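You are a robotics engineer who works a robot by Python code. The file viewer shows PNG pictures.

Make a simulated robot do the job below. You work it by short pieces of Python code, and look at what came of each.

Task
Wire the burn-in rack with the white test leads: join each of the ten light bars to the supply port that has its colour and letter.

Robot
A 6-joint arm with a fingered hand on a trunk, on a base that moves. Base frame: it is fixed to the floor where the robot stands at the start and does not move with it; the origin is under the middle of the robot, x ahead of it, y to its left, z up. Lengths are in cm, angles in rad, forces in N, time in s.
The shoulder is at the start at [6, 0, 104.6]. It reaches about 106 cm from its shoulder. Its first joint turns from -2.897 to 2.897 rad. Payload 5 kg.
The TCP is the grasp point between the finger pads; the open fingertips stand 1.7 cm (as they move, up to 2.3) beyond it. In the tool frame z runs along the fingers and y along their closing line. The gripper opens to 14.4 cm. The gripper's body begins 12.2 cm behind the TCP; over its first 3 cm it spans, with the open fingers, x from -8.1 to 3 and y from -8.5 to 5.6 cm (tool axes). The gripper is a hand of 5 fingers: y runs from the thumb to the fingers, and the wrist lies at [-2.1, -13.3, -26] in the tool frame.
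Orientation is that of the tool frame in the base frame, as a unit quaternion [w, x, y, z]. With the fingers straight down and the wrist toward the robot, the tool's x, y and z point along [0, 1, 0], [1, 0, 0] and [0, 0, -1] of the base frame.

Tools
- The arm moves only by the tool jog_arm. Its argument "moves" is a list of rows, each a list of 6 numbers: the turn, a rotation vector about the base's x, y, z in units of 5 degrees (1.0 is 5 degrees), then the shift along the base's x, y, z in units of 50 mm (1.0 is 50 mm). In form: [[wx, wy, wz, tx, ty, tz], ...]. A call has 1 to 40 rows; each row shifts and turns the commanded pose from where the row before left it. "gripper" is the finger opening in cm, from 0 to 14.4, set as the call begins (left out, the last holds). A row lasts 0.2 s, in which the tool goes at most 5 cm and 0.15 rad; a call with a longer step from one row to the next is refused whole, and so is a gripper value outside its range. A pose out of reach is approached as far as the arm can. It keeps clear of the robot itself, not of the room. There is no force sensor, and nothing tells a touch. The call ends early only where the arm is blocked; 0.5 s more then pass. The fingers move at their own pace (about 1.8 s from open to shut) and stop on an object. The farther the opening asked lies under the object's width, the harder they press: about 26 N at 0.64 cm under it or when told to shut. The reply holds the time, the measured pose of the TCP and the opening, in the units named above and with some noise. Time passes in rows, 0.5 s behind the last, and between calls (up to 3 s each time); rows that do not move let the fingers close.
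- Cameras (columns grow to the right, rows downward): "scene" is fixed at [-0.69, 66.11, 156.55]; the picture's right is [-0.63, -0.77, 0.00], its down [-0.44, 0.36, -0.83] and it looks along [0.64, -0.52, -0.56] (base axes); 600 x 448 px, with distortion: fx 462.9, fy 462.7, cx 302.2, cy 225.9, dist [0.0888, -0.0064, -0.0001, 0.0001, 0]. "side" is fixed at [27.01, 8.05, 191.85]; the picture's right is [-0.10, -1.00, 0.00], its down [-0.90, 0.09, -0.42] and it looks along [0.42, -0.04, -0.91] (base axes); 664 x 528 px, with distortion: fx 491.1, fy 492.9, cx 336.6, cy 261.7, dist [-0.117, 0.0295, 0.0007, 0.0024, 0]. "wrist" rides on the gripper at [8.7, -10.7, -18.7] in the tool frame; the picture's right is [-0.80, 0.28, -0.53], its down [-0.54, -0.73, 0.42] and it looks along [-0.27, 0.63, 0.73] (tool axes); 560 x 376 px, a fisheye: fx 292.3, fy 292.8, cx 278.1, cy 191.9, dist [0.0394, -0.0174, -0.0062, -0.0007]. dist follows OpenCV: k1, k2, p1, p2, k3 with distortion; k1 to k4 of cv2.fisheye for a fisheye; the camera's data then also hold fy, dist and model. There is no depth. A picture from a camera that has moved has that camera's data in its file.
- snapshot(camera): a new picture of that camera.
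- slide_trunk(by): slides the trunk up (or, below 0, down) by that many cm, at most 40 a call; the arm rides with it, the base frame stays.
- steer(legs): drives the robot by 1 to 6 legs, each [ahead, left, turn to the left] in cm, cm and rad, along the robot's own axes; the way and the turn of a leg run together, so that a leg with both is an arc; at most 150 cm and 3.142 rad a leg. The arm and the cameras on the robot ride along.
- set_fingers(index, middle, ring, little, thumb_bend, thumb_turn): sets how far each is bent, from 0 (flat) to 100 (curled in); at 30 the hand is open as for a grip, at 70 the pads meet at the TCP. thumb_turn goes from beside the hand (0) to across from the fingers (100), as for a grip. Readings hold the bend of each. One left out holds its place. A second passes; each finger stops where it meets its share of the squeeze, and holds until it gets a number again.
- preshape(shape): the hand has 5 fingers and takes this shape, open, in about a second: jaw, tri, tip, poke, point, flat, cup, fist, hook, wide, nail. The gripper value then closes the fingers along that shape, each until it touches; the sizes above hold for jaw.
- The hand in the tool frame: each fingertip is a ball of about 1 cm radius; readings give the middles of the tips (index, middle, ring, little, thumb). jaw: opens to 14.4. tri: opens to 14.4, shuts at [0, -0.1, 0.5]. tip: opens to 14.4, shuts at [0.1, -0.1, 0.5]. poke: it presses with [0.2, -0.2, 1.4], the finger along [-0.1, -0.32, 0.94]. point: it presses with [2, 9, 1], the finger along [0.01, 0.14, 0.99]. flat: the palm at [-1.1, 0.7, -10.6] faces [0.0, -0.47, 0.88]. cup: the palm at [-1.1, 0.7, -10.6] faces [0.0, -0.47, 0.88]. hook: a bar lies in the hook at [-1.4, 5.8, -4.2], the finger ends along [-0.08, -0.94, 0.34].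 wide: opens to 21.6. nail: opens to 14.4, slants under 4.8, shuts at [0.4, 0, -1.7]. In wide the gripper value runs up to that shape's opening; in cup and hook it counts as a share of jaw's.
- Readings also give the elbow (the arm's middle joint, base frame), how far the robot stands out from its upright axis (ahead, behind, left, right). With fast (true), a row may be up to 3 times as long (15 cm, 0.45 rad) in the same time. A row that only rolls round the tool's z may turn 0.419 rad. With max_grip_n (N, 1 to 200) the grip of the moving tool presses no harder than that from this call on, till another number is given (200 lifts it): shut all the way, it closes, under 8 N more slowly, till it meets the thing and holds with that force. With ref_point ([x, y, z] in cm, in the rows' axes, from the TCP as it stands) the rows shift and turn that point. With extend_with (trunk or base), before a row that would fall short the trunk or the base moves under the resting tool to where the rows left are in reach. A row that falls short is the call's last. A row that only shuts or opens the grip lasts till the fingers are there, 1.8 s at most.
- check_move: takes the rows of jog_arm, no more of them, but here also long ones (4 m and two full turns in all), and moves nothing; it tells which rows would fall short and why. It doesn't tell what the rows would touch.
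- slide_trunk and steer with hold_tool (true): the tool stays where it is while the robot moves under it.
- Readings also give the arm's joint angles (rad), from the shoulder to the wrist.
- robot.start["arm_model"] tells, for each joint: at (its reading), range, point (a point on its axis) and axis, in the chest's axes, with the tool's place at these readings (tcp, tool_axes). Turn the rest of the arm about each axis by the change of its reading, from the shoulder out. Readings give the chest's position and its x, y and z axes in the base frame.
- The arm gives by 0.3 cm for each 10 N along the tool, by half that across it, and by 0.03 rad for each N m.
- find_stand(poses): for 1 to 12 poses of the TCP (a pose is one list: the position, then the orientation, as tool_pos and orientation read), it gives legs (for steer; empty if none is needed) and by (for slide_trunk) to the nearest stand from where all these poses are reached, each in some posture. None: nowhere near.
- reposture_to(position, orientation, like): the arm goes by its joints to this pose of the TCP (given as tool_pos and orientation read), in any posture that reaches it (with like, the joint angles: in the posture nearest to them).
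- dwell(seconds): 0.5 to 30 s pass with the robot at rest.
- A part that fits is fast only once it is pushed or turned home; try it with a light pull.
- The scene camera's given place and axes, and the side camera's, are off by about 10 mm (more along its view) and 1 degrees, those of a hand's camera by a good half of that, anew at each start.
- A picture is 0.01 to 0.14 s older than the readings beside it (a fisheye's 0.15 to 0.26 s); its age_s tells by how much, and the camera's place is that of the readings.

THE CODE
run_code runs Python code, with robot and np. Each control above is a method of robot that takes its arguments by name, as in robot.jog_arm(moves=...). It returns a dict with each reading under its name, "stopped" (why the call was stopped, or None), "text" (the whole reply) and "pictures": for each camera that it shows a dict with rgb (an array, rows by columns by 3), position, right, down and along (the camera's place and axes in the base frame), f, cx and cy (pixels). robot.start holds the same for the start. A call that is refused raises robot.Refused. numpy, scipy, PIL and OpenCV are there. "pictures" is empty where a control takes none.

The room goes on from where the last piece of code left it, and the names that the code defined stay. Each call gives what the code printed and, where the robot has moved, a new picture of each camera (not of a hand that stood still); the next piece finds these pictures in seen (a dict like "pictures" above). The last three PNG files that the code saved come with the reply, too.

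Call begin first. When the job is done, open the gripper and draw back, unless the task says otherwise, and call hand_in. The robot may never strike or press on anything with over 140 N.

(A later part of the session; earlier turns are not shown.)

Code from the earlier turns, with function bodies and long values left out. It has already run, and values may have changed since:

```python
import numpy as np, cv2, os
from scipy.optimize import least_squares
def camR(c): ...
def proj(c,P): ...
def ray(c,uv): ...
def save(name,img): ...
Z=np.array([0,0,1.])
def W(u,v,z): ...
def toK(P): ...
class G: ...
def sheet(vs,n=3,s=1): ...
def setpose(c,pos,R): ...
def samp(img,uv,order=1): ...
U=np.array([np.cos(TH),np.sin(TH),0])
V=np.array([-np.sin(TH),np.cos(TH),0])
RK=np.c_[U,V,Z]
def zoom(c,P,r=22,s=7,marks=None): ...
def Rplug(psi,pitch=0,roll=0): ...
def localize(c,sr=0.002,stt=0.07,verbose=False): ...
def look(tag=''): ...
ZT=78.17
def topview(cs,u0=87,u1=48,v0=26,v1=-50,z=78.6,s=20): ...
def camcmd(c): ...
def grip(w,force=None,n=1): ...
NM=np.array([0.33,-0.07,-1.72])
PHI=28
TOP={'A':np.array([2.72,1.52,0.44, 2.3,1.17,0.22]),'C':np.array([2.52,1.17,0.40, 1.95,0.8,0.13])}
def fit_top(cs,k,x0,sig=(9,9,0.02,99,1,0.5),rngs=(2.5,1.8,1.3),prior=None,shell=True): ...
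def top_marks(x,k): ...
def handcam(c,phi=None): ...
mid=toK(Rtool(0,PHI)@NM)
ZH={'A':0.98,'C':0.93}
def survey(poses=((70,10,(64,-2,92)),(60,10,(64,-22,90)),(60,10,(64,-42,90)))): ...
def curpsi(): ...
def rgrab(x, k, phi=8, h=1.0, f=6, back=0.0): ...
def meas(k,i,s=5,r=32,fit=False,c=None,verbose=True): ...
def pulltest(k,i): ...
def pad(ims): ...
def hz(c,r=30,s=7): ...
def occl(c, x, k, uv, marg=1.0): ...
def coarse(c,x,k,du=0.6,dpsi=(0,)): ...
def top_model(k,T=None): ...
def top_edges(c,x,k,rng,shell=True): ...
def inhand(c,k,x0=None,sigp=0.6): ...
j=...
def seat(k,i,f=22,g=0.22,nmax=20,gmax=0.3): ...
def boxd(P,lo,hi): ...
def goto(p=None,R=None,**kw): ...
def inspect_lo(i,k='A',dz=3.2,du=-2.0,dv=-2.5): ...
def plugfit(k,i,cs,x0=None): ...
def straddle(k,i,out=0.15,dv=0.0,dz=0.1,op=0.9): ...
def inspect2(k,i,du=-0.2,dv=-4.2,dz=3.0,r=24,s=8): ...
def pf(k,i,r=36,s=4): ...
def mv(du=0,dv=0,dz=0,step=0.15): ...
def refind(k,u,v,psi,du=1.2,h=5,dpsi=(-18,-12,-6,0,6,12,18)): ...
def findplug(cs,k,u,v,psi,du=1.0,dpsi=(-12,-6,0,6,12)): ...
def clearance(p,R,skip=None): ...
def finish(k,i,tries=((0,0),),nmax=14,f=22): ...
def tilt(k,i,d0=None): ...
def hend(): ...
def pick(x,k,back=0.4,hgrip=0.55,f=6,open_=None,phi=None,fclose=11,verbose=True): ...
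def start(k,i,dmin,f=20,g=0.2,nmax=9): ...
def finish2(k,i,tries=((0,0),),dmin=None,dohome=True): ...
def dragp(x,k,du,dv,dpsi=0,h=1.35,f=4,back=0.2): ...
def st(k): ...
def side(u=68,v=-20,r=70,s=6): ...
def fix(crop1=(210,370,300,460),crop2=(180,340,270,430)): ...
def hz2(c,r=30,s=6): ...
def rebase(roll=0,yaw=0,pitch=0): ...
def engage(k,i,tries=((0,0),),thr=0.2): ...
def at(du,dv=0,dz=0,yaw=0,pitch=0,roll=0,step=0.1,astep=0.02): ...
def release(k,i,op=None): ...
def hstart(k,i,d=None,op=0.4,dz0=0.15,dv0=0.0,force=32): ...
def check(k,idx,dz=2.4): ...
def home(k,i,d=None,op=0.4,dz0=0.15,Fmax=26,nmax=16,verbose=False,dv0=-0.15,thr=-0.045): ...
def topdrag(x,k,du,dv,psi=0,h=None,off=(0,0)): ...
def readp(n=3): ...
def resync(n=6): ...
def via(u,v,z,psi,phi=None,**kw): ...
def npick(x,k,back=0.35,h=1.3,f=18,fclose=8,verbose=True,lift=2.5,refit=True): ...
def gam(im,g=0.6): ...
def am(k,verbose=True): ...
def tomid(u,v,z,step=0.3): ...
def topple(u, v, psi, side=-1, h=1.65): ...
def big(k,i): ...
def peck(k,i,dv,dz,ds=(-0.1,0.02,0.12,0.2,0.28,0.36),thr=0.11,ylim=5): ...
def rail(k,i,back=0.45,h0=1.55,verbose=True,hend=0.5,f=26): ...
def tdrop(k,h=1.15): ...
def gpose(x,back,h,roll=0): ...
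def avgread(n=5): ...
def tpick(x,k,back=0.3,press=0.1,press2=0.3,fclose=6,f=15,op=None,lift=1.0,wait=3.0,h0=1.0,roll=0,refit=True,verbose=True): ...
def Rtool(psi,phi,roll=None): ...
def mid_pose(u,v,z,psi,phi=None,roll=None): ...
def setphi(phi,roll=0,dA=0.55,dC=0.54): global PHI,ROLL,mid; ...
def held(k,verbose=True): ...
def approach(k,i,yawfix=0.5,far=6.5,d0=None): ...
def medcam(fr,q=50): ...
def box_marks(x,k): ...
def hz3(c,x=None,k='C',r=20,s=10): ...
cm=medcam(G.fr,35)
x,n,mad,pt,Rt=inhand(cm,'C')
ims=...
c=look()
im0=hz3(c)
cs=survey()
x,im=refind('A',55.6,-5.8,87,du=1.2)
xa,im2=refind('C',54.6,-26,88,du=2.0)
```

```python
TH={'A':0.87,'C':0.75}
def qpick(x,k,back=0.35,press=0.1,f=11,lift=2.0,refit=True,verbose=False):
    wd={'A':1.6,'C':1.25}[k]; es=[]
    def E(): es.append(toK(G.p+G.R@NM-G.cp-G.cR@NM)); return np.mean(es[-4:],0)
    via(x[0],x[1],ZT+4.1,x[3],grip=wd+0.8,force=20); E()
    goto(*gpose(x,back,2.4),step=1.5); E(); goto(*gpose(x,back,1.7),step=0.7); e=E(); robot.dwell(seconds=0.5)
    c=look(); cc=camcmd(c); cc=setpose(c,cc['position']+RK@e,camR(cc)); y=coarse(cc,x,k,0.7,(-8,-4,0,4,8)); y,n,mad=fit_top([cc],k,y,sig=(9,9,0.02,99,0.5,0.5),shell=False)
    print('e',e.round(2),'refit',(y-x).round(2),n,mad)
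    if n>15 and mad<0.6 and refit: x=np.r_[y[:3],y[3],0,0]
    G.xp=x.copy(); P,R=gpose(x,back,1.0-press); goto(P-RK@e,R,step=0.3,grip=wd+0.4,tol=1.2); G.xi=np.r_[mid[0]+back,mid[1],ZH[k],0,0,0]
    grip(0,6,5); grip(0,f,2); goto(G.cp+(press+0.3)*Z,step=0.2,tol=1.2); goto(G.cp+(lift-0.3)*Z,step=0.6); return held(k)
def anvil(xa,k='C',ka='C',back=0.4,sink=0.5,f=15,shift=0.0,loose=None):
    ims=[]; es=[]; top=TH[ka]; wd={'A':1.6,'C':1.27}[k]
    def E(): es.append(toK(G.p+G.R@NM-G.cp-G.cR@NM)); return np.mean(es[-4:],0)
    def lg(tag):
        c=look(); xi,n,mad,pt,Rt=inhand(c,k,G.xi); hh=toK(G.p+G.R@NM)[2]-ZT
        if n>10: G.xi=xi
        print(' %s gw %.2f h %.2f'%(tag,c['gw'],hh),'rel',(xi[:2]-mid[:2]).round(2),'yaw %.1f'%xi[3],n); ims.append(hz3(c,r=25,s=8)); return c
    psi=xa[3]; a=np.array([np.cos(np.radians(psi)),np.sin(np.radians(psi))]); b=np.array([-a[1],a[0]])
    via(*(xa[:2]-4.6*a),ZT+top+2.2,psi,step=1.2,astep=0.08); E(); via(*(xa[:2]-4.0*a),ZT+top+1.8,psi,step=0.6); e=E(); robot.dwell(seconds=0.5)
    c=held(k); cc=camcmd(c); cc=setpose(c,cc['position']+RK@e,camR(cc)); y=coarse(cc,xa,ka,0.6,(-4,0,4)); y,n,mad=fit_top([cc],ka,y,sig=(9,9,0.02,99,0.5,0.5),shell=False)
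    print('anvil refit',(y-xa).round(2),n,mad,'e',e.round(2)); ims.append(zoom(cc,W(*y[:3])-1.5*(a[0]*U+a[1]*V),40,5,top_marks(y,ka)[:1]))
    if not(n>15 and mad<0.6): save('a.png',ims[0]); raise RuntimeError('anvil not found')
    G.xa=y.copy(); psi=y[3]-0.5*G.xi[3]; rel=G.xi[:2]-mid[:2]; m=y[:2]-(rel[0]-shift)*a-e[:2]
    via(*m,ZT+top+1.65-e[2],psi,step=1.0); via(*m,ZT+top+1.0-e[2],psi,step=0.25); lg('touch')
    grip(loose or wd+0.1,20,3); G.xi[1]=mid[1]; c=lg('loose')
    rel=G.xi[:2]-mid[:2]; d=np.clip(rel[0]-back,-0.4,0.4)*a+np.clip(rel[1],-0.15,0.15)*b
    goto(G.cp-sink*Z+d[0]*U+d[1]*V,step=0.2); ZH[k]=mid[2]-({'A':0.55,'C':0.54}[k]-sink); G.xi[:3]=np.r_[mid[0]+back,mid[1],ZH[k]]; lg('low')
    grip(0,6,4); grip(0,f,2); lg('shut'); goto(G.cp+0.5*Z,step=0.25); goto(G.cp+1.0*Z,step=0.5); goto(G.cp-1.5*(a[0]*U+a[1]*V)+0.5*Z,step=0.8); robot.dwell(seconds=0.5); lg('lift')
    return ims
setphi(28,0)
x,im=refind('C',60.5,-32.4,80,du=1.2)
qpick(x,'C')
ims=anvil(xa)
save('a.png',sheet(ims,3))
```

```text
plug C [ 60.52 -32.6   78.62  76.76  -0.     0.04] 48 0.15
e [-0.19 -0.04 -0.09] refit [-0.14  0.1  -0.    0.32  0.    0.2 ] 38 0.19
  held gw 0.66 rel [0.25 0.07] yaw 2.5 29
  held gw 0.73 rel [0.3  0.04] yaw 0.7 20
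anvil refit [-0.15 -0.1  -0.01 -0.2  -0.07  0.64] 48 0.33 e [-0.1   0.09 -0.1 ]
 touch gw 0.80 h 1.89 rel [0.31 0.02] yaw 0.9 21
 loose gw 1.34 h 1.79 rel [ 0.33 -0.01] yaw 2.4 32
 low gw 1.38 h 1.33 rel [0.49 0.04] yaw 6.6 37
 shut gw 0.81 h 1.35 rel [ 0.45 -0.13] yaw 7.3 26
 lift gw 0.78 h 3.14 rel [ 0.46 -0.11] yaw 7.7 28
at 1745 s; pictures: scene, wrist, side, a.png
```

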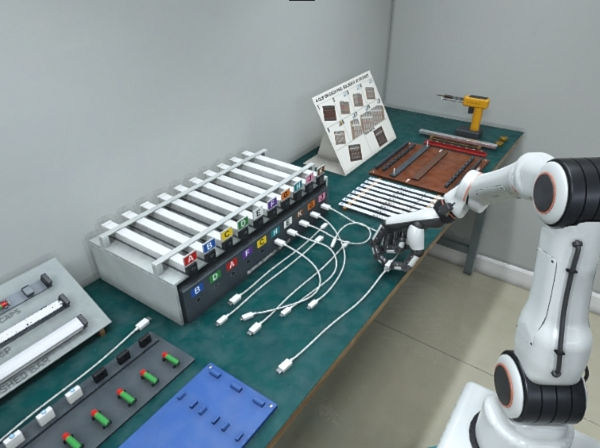

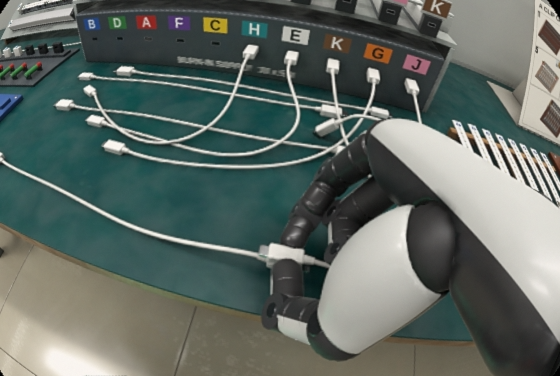

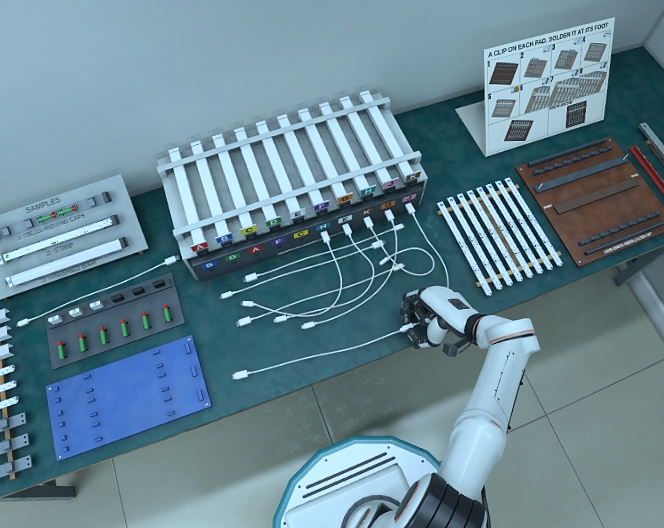

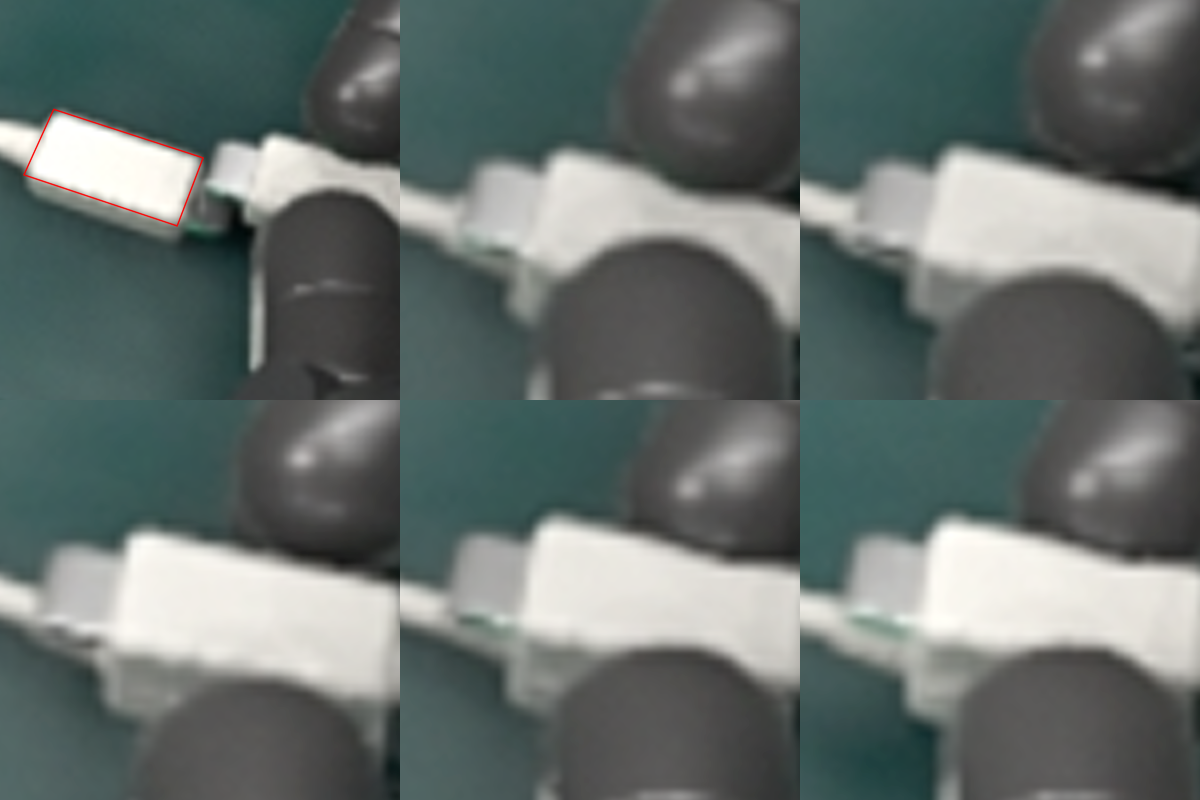

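```python
a3=np.cos(np.radians(G.xa[3]))*U+np.sin(np.radians(G.xa[3]))*V
goto(G.cp+1.5*a3-1.0*Z,step=0.8); goto(G.cp-0.85*Z,step=0.3)
ims=[]
def lg(tag,k='C'):
    c=look(); xi,n,mad,pt,Rt=inhand(c,k,G.xi); hh=toK(G.p+G.R@NM)[2]-ZT
    if n>10: G.xi=xi
    print(' %s gw %.2f h %.2f'%(tag,c['gw'],hh),'rel',(xi[:2]-mid[:2]).round(2),'yaw %.1f'%xi[3],n,c['tips'][[0,4]].ravel()); ims.append(hz3(c,r=25,s=8)); return c
grip(0,4,4); lg('4N'); goto(G.cp+0.6*Z,step=0.2); robot.dwell(seconds=0.5); lg('up'); grip(0,2.5,4); lg('2.5N')
save('a.png',sheet(ims,3))
```

```text
4N gw 0.79 h 1.59 rel [ 0.56 -0.07] yaw 3.4 30 [ 0.34  1.36 -1.63  0.43 -1.55 -1.78]
 up gw 0.79 h 2.02 rel [ 0.52 -0.13] yaw 2.9 26 [ 0.34  1.36 -1.63  0.43 -1.55 -1.78]
 2.5N gw 0.84 h 1.99 rel [ 0.47 -0.11] yaw 5.4 29 [ 0.34  1.36 -1.63  0.33 -1.62 -1.82]
at 1750 s; pictures: scene, wrist, side, a.png
```

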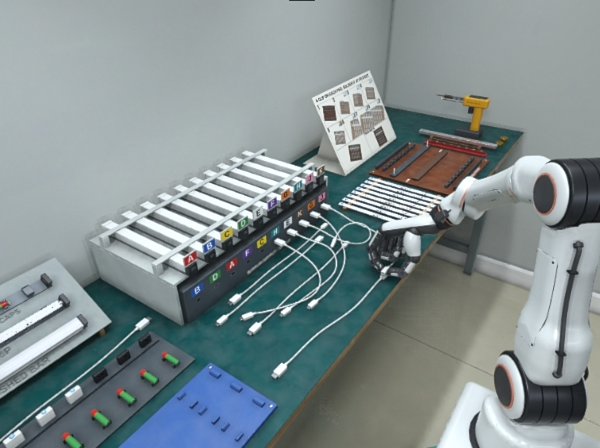

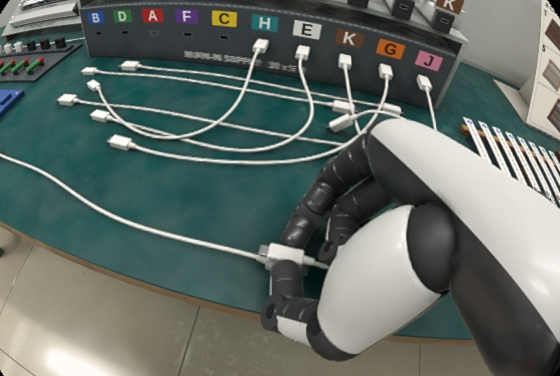

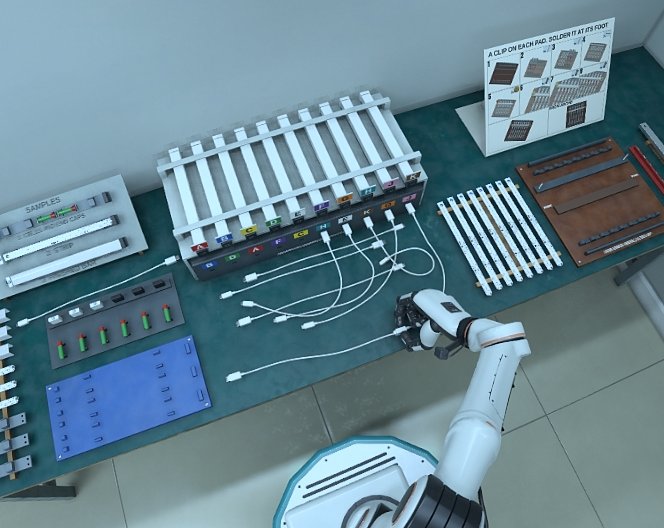

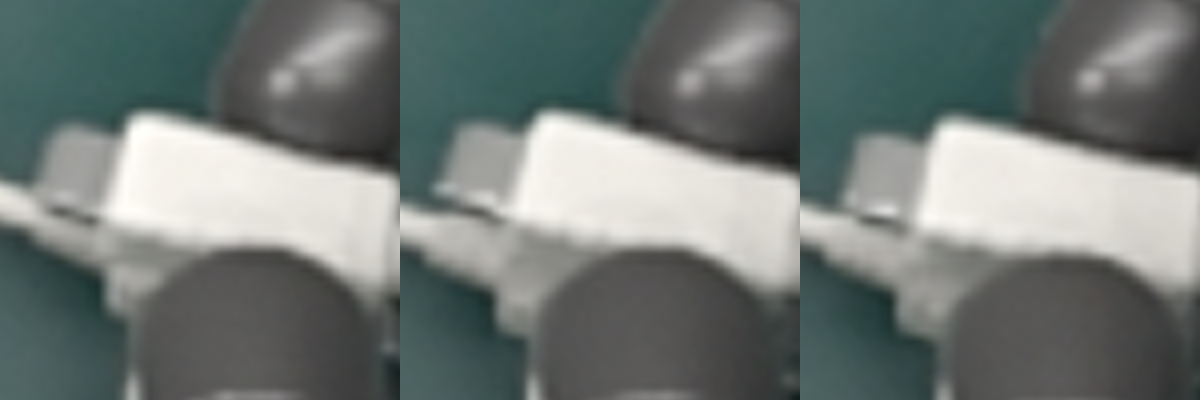

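```python
ims=[]
grip(0,4,2); goto(G.cp+0.8*Z,step=0.3); robot.dwell(seconds=0.5); lg('up')
goto(G.cp-2.5*a3,step=0.6); robot.dwell(seconds=0.5); lg('back')
save('a.png',sheet(ims+[zoom(handcam(G.views[-1]),Rtool(0,PHI)@NM+1.5*U,50,4)],3))
```

```text
up gw 0.75 h 2.95 rel [ 0.51 -0.09] yaw 6.6 29 [ 0.52  1.37 -1.51  0.33 -1.62 -1.82]
 back gw 0.75 h 3.00 rel [ 0.51 -0.09] yaw 6.4 31 [ 0.52  1.37 -1.51  0.33 -1.62 -1.82]
at 1755 s; pictures: scene, wrist, side, a.png
```

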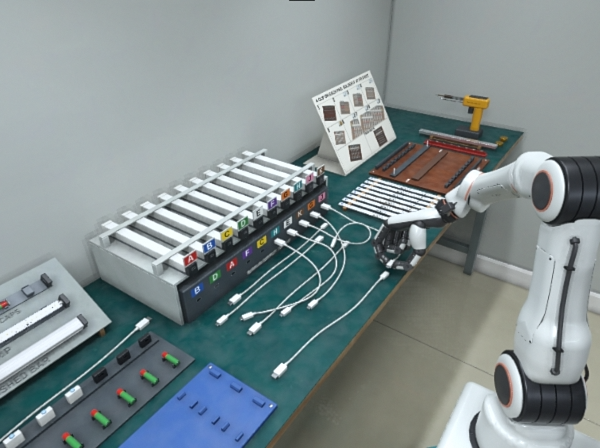

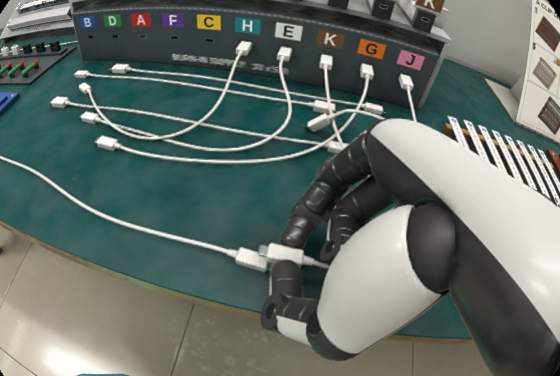

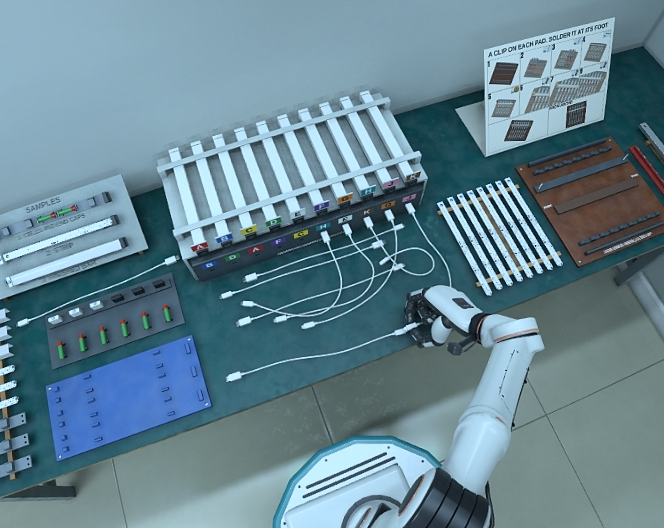

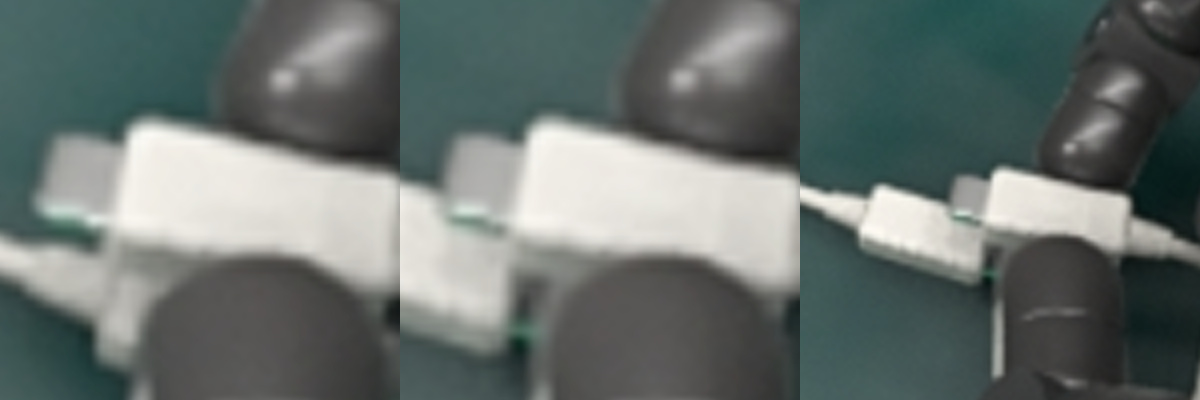

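```python
ims=[]
via(57.5,-31,82.5,84,step=1.0); robot.dwell(seconds=0.5); f4=[look() for _ in range(3)]
grip(0,12,3); robot.dwell(seconds=0.5); f12=[look() for _ in range(3)]; lg('12N')
def fitz(c,k='C',x0=None,roll=0.7):
    hc=handcam(c); x=inhand(c,k,G.xi if x0 is None else x0)[0]
    y,n,mad=fit_top([hc],k,x,sig=(9,9,9,99,0.5,roll),rngs=(1.6,1.3),shell=False); E=G.E[0]; kind=top_model(k)[3][E[:,0].astype(int)]
    return y,n,mad,np.bincount(kind,minlength=3)
n0=len(G.views)
for c in G.views[-19:]:
    try:
        y,n,mad,kk=fitz(c); t=c['tips'][[0,4]]; tm=toK(Rtool(0,PHI)@t.mean(0))
        print(c['id'],'gw',c['gw'],'h %.2f'%(toK(c['tp']+c['tR']@NM)[2]-ZT),(y-np.r_[mid,0,0,0]).round(2),n,mad,kk,'tm',(tm-mid).round(2))
    except Exception as e: print(c['id'],e)
save('a.png',sheet([hz3(f4[0],r=30,s=7),hz3(f12[0],r=30,s=7),hz3(f12[0],G.xi,r=30,s=7)],3))
```

```text
12N gw 0.69 h 4.37 rel [ 0.54 -0.15] yaw 6.7 30 [ 0.5   1.26 -1.58  0.35 -1.54 -1.79]
963 gw 0.66 h 2.99 [ 0.25 -0.01 -0.47  3.09  0.    0.  ] 18 0.21 [3 9 6] tm [ 0.04 -0.02 -0.08]
964 gw 0.73 h 2.51 [ 0.3   0.16 -0.32  1.18 -0.03  0.25] 14 0.12 [8 3 3] tm [ 0.08 -0.02  0.03]
965 gw 0.8 h 1.89 [ 0.3   0.14 -0.34  1.32 -0.02  0.15] 14 0.1 [7 4 3] tm [ 0.08 -0.02  0.03]
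966 gw 1.34 h 1.79 [ 0.35  0.11 -0.33  2.54 -0.03  0.54] 29 0.4 [14  9  6] tm [ 0.01  0.01 -0.04]
967 gw 1.38 h 1.33 [ 0.53 -0.24 -0.59  6.79 -0.02  0.56] 30 0.18 [16  7  7] tm [ 0.01  0.01 -0.04]
968 gw 0.81 h 1.35 [ 0.44 -0.16 -0.06  9.51 -0.07  0.45] 22 0.34 [8 9 5] tm [0.04 0.03 0.09]
969 gw 0.78 h 3.14 [ 0.45 -0.1   0.01  9.8  -0.08  0.76] 22 0.25 [10  8  4] tm [0.04 0.03 0.09]
970 gw 0.79 h 1.59 [ 0.66 -0.63 -1.09  2.39  0.01  0.38] 25 0.19 [11  9  5] tm [0.06 0.02 0.01]
971 gw 0.79 h 2.02 [ 0.62 -0.71 -1.17  2.24 -0.01  0.36] 21 0.16 [11  8  2] tm [0.06 0.02 0.01]
972 gw 0.84 h 1.99 [ 0.55 -0.56 -0.95  5.37 -0.    0.57] 26 0.19 [12  9  5] tm [0.   0.06 0.01]
973 gw 0.75 h 2.95 [ 0.57 -0.43 -0.72  6.97  0.01  0.33] 25 0.2 [11  8  6] tm [ 0.11  0.06 -0.  ]
974 gw 0.75 h 3.00 [ 0.54 -0.31 -0.48  6.82 -0.01  0.57] 27 0.2 [11  9  7] tm [ 0.11  0.06 -0.  ]
975 gw 0.75 h 4.43 [ 0.5  -0.06  0.02  5.6  -0.06  0.53] 27 0.24 [10  9  8] tm [ 0.11  0.06 -0.  ]
976 gw 0.75 h 4.43 [ 0.5  -0.02  0.09  5.29 -0.02  0.44] 26 0.25 [9 9 8] tm [ 0.11  0.06 -0.  ]
977 gw 0.75 h 4.43 [ 0.58 -0.53 -0.86  7.42 -0.02  0.27] 25 0.18 [10  9  6] tm [ 0.11  0.06 -0.  ]
978 gw 0.69 h 4.37 [ 0.62 -0.61 -0.95  5.97 -0.02  0.36] 23 0.15 [10  9  4] tm [0.1  0.07 0.01]
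979 gw 0.69 h 4.37 [ 0.63 -0.65 -1.02  5.79 -0.02  0.26] 22 0.16 [10  9  3] tm [0.1  0.07 0.01]
980 gw 0.69 h 4.37 [ 0.62 -0.61 -0.94  6.14 -0.01  0.36] 23 0.15 [10  9  4] tm [0.1  0.07 0.01]
981 gw 0.69 h 4.37 [ 0.62 -0.62 -0.94  6.31 -0.03  0.34] 24 0.14 [11  9  4] tm [0.1  0.07 0.01]
at 1758 s; pictures: scene, wrist, side, a.png
```

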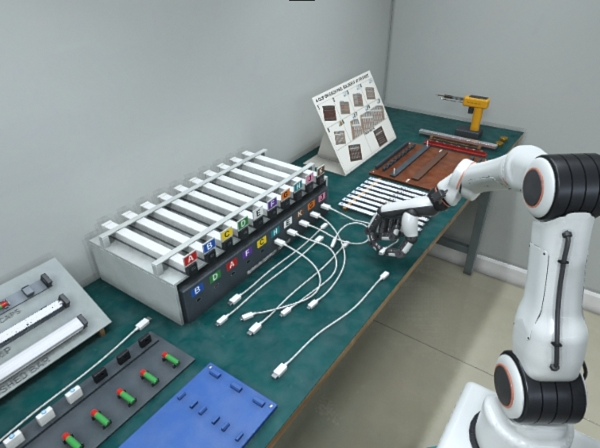

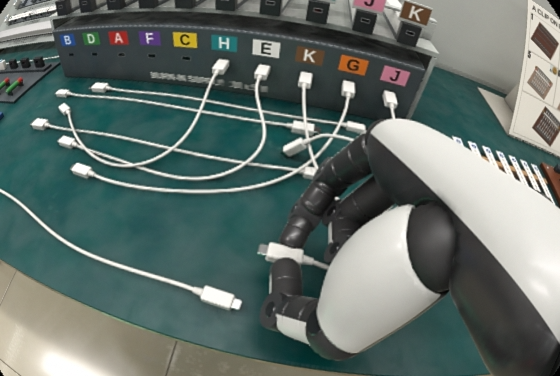

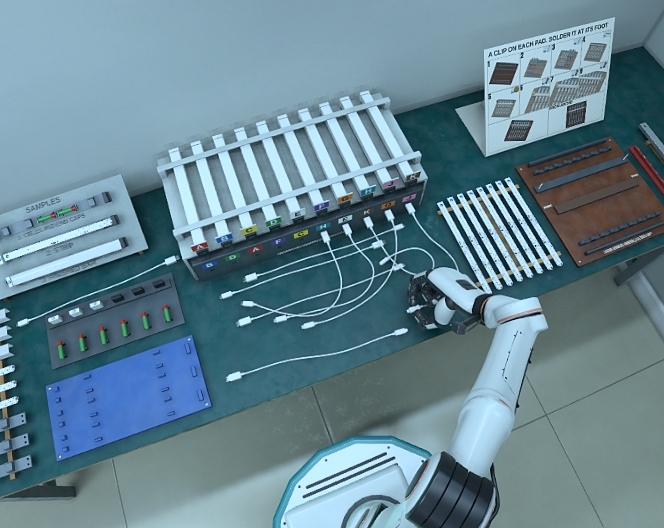

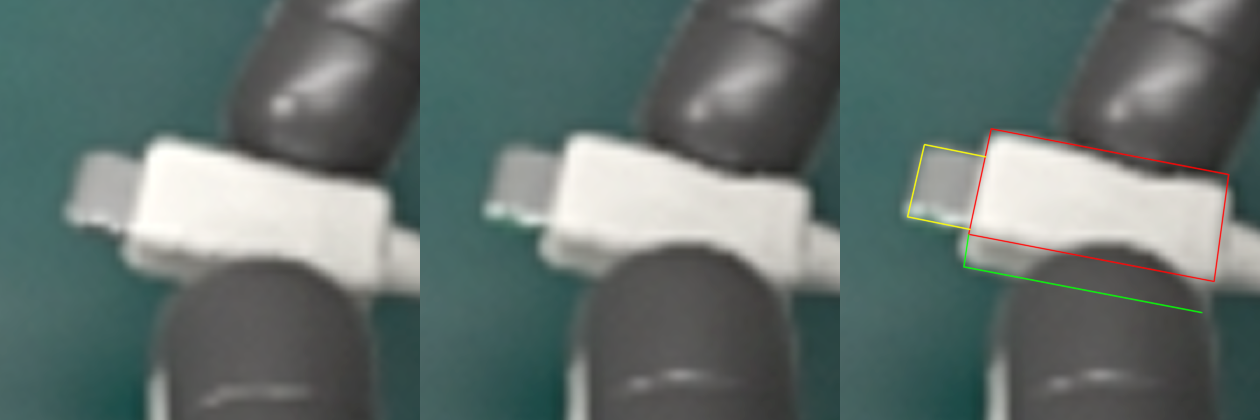

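```python
from scipy.special import erf
def profile(c,x,k,t0=0.2,t1=0.6):
    # brightness across the plug, on the plane of its top face
    L,Wd,H=TOP[k][:3]; R=Rplug(x[3],0,0); p=W(*x[:3]); ys=np.arange(-1.3,1.8,0.025); ts=L/2-np.linspace(t0,t1,6)
    P=p+np.array([[(t,y,H) for y in ys] for t in ts])@R.T
    # keep the strip on the same slice of the side face
    cam=R.T@(c['position']-p); sh=np.clip(ys-Wd/2,0,None)*(cam[0]-L/2)/(cam[1]-Wd/2); P=P+sh[None,:,None]*R[:,0]
    uv=proj(c,P.reshape(-1,3)); f=samp(c['rgb'],uv).reshape(len(ts),len(ys),3)[:,:,0].mean(0)
    return ys,f,np.degrees(np.arctan2(cam[1],cam[2]-H))
def edges3(ys,f,k):
    w=TOP[k][1]/2
    S=lambda z:0.5*(1+erf(z/1.414))
    def mod(p): return p[3]+(p[4]+p[8]*ys-p[3])*S((ys-p[0])/p[7])+(p[5]-p[4]-p[8]*ys)*S((ys-p[1])/p[7])+(p[6]-p[5])*S((ys-p[2])/p[7])
    m=(ys>-w-0.35)&(ys<w+0.75)
    s=least_squares(lambda p:(mod(p)-f)[m],[-w,w,w+0.35,f[10],f.max(),0.7*f.max(),f[-10],0.06,0],loss='soft_l1',f_scale=4); return s.x,mod(s.x),np.std(s.fun)
def rollest(c,x,k,**kw):
    ys,f,th=profile(c,x,k,**kw); p,mo,sd=edges3(ys,f,k); return p,th,sd,(ys,f,mo)
import matplotlib; matplotlib.use('Agg'); import matplotlib.pyplot as plt
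fig,ax=plt.subplots(3,4,figsize=(16,9)); ax=ax.ravel(); j=0
tests=[(camcmd(G.views[i]),None,i) for i in (960,961,962)]
for c,_,i in tests:
    x0={960:np.r_[xa],961:np.r_[60.52,-32.6,78.62,76.8,0,0],962:np.r_[60.52,-32.6,78.62,76.8,0,0]}[i]; x=findplug([c],'C',x0[0],x0[1],x0[3],du=0.6)
    p,th,sd,(ys,f,mo)=rollest(c,x,'C'); print(i,'top %.3f side %.3f th %.1f'%(p[1]-p[0],p[2]-p[1],th),p[3:8].round(2),round(sd,1)); ax[j].plot(ys,f,ys,mo); ax[j].set_title(str(i)); j+=1
for i in (963,964,975,976,977,978,979,980):
    c=G.views[i]; x=inhand(c,'C',None if i<970 else G.xi)[0]; hc=handcam(c)
    p,th,sd,(ys,f,mo)=rollest(hc,x,'C',t0=0.15,t1=0.4); print(i,'top %.3f side %.3f th %.1f'%(p[1]-p[0],p[2]-p[1],th),p[3:8].round(2),round(sd,1)); ax[j].plot(ys,f,ys,mo); ax[j].set_title(str(i)); j+=1
plt.savefig('a.png',dpi=80)
```

```text
Traceback (most recent call last):
  File "code194", line 18, in <module>
    import matplotlib; matplotlib.use('Agg'); import matplotlib.pyplot as plt
    ^^^^^^^^^^^^^^^^^
ModuleNotFoundError: No module named 'matplotlib'
at 1758 s; pictures: none, as the robot has not moved
```

```python
def plot(ys,fs,t=''):
    im=np.full((260,400,3),255,np.uint8)
    for f,col in zip(fs,((0,0,0),(255,0,0))): cv2.polylines(im,[np.c_[(ys-ys[0])/(ys[-1]-ys[0])*399,258-f].astype(np.int32)],False,col,1,cv2.LINE_AA)
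    cv2.putText(im,t,(5,15),0,0.5,(0,0,255)); return im
pl=[]
for i in (960,961,962):
    c=camcmd(G.views[i]); x0={960:np.r_[xa],961:np.r_[60.52,-32.6,78.62,76.8,0,0],962:np.r_[60.52,-32.6,78.62,76.8,0,0]}[i]; x=findplug([c],'C',x0[0],x0[1],x0[3],du=0.6)
    p,th,sd,(ys,f,mo)=rollest(c,x,'C'); print(i,'top %.3f side %.3f th %.1f'%(p[1]-p[0],p[2]-p[1],th),p[3:8].round(2),round(sd,1)); pl.append(plot(ys,(f,mo),str(i)))
for i in (963,964,975,976,977,978,979,980):
    c=G.views[i]; x=inhand(c,'C',None if i<970 else G.xi)[0]; hc=handcam(c)
    p,th,sd,(ys,f,mo)=rollest(hc,x,'C',t0=0.15,t1=0.4); print(i,'top %.3f side %.3f th %.1f'%(p[1]-p[0],p[2]-p[1],th),p[3:8].round(2),round(sd,1)); pl.append(plot(ys,(f,mo),str(i)))
save('a.png',sheet(pl,4))
```

```text
plug C [ 54.55 -25.84  78.62  84.72   0.02   0.1 ] 45 0.12
960 top 1.245 side 0.305 th 27.2 [ 24.89 224.92 131.61  30.8    0.08] 2.0
plug C [ 60.52 -32.6   78.62  76.76  -0.     0.04] 48 0.15
961 top 1.243 side 0.312 th 27.4 [ 18.91 219.6  151.09  35.59   0.08] 3.7
plug C [ 60.62 -32.47  78.62  77.03   0.01   0.16] 36 0.17
962 top 1.210 side 0.319 th 26.8 [ 28.17 221.22 114.71  43.06   0.07] 1.8
963 top 1.151 side 0.291 th 27.3 [ 37.42 236.17 130.3   50.13   0.08] 1.5
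964 top 1.179 side 0.276 th 27.4 [ 36.4  236.64 121.69  56.63   0.08] 1.7
975 top 1.199 side 0.354 th 28.3 [ 46.08 252.7  133.15  37.33   0.07] 1.7
976 top 1.198 side 0.354 th 28.3 [ 44.37 243.71 128.29  36.2    0.07] 1.8
977 top 1.199 side 0.354 th 28.3 [ 44.89 244.09 127.65  36.48   0.07] 1.9
978 top 1.185 side 0.379 th 28.5 [ 43.24 241.34 132.26  37.33   0.07] 2.0
979 top 1.186 side 0.378 th 28.5 [ 40.42 227.06 123.56  34.66   0.07] 1.8
980 top 1.184 side 0.378 th 28.4 [ 44.02 238.94 131.13  36.74   0.07] 2.0
at 1758 s; pictures: a.png
```

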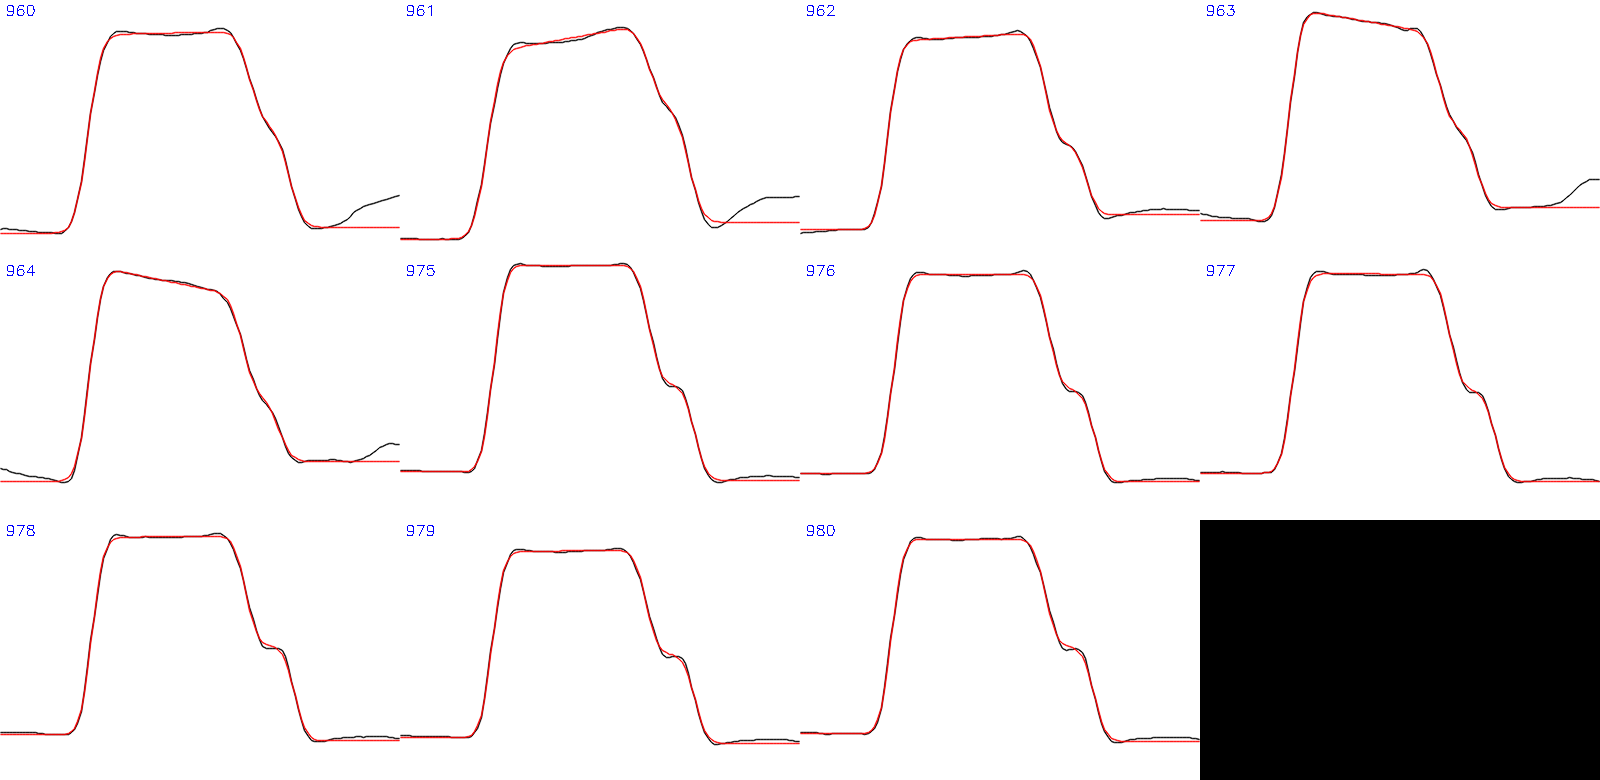

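```python
def rollk(c,x,k,t0=0.15,t1=0.45):
    p,th,sd,_=rollest(c,x,k,t0=t0,t1=t1); r=(p[2]-p[1])/(p[1]-p[0]); tw={'C':0.486,'A':0.5}[k]
    return np.degrees(np.arctan(r/tw))-th,p[1]-p[0],p[2]-p[1],sd
via(59.5,-33,ZT+1.3,82,step=1); via(59.5,-33,ZT+1.05,82,step=0.3); grip(2.1,20,2); goto(G.cp+2*Z,step=0.7); goto(G.cp+3*Z,step=1.5)
via(69,-30,86,90,step=2); robot.dwell(seconds=0.5); c1=localize(look())
via(69,-34,86,20,step=2); robot.dwell(seconds=0.5); c2=localize(look())
P=W(72.5,-29.3,79)
save('a.png',np.hstack([zoom(c1,P,70,5),zoom(c2,P,70,5)]))
```

```text
at 1770 s; pictures: scene, wrist, side, a.png
```

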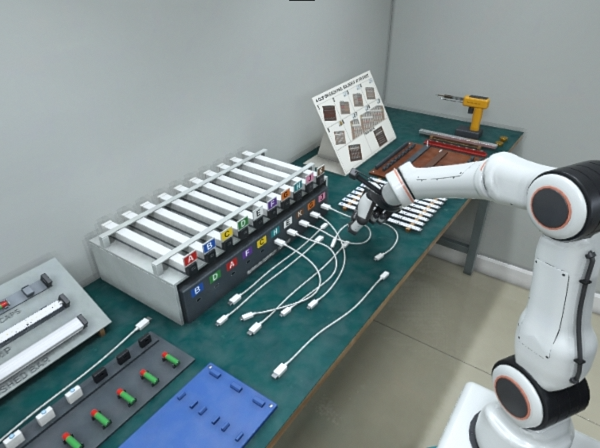

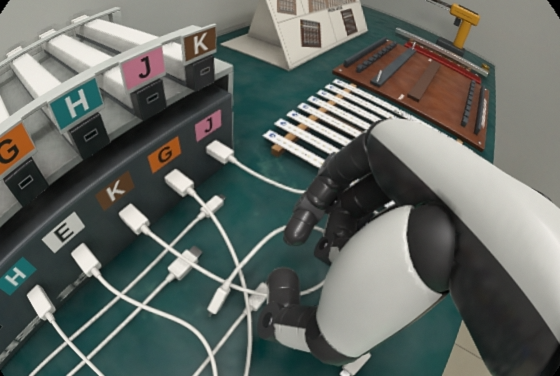

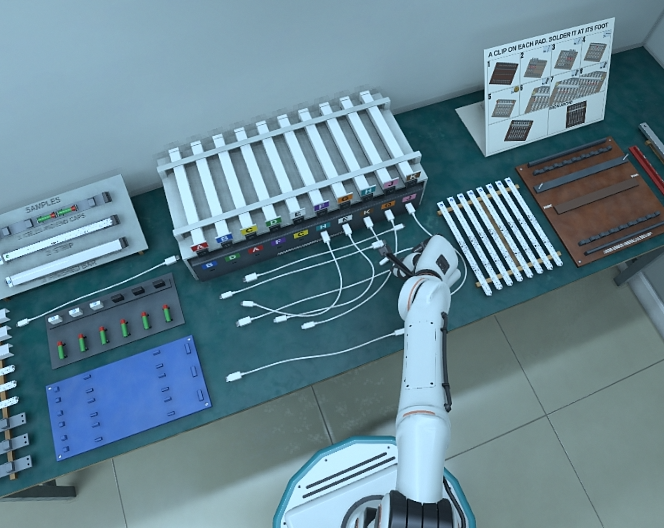

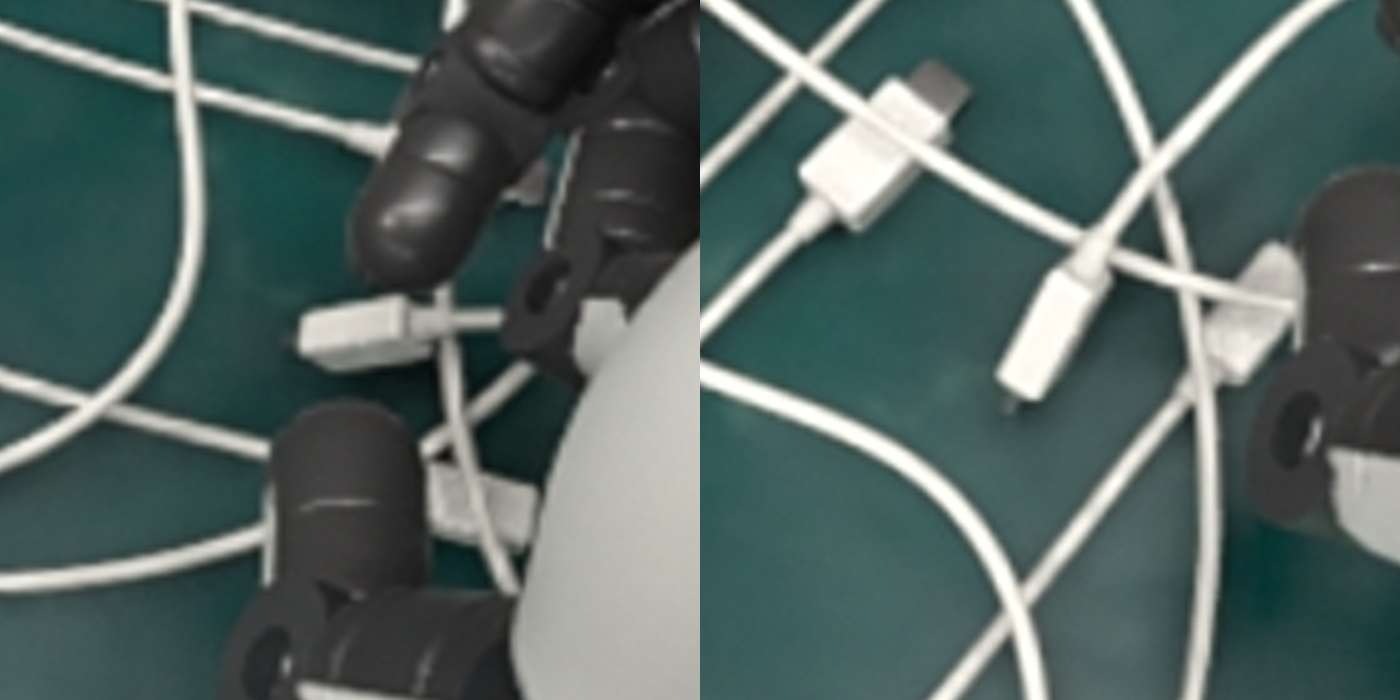

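```python
def unz(c,P,r,s,xy):
    uv=np.round(proj(c,np.array([P]))[0]); return uv-r+(np.array(xy,float)+0.5)/s-0.5
def tri2(cs,uvs):
    A=np.zeros((3,3));b=np.zeros(3)
    for c,uv in zip(cs,uvs):
        d=ray(c,np.array([uv]))[0]; d/=np.linalg.norm(d); Mx=np.eye(3)-np.outer(d,d); A+=Mx; b+=Mx@c['position']
    X=np.linalg.solve(A,b); return toK(X),[np.linalg.norm(proj(c,np.array([X]))[0]-uv).round(2) for c,uv in zip(cs,uvs)]
for a,b in (((301,330),(313,390)),((405,315),(374,278))):
    print(tri2([c1,c2],[unz(c1,P,70,5,a),unz(c2,P,70,5,b)]))
```

```text
(array([ 72.476, -28.244,  79.313]), [np.float64(0.28), np.float64(0.31)])
(array([ 72.528, -30.129,  81.051]), [np.float64(0.04), np.float64(0.04)])
at 1770 s; pictures: none, as the robot has not moved
```

```python
via(72.5,-29.3,85,91,5,step=2,grip=1.5,force=20); robot.dwell(seconds=0.5); e=toK(localize(look())['Tp']-G.cp); print(e)
via(72.5-e[0],-29.3-e[1],81.6,91,5,step=1.2); robot.dwell(seconds=0.5); c=localize(look()); ims=[zoom(c,W(72.5,-29.5,79.7),40,5)]
via(72.5-e[0],-29.35-e[1],79.55-e[2],91,5,step=0.5); grip(0,5,5); grip(0,9,2); print('gw',G.last['grip_width']); c=look(); ims.append(zoom(camcmd(c),W(72.5,-29.5,79.7),40,5))
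goto(G.cp+2*Z,step=0.6); c=look(); print('gw',c['gw']); ims.append(hz3(c,r=40,s=5))
save('a.png',sheet(ims,3))
```

```text
[-0.004  0.023  0.014]
gw 0.46
gw 0.43
at 1781 s; pictures: scene, wrist, side, a.png
```

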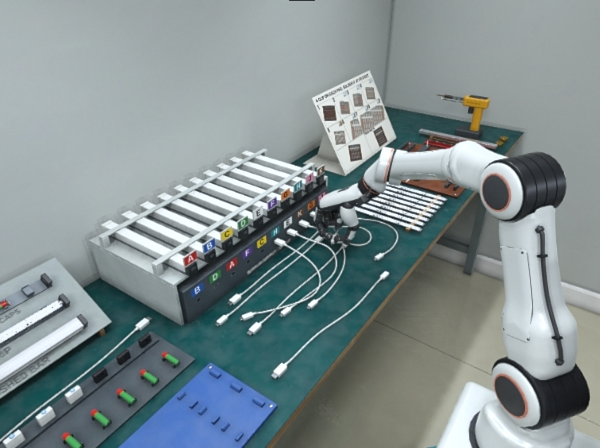

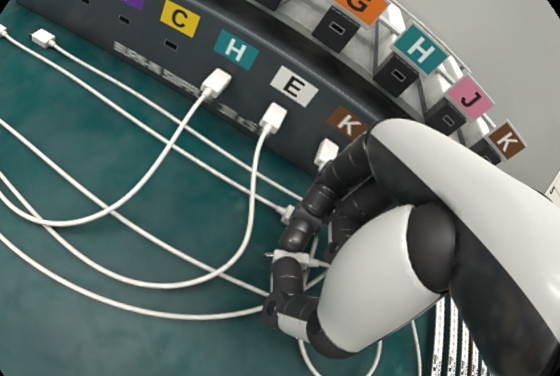

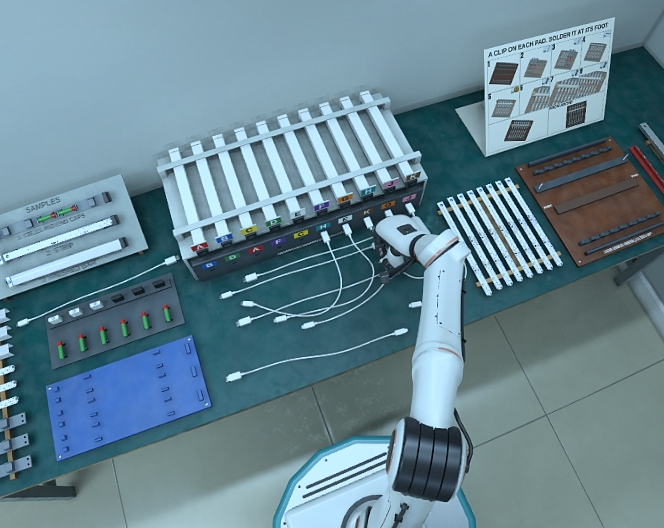

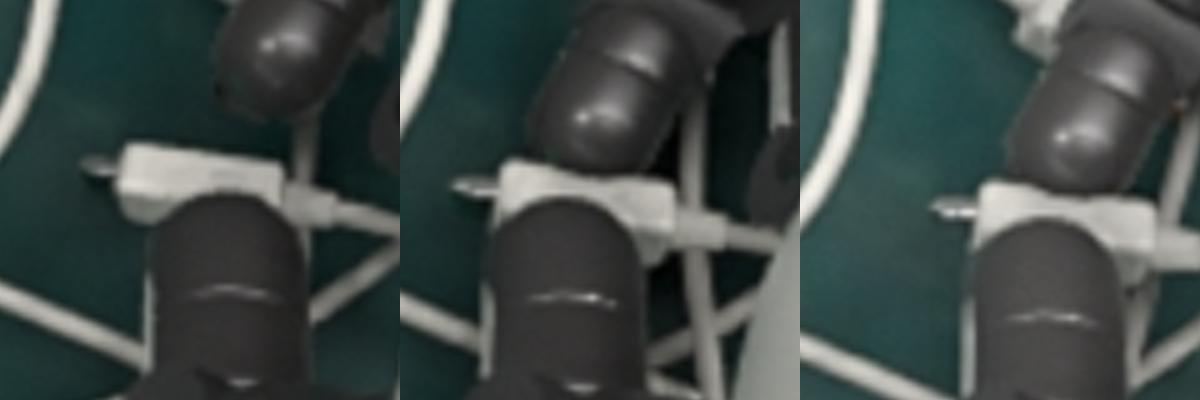

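```python
for p in ((72,-32,85,75,10),(72,-37,88,35,20),(68,-39,88,-20,28),(62,-33,87,-65,30),(59.5,-24.5,83,-90,32)):
    via(*p,step=1.5,astep=0.09); print(p,G.last['grip_width'])
    if G.last['grip_width']<0.2: break
robot.dwell(seconds=0.5); c=look(); save('a.png',np.hstack([fix((230,400,320,490),(180,340,270,430)),cv2.resize(hz3(c,r=40,s=8),(640,640))])[:,:1700])
save('b.png',hz3(c,r=40,s=8))
```

```text
(72, -32, 85, 75, 10) 0.43
(72, -37, 88, 35, 20) 0.43
(68, -39, 88, -20, 28) 0.42
(62, -33, 87, -65, 30) 0.42
(59.5, -24.5, 83, -90, 32) 0.42
at 1792 s; pictures: scene, wrist, side, a.png, b.png
```

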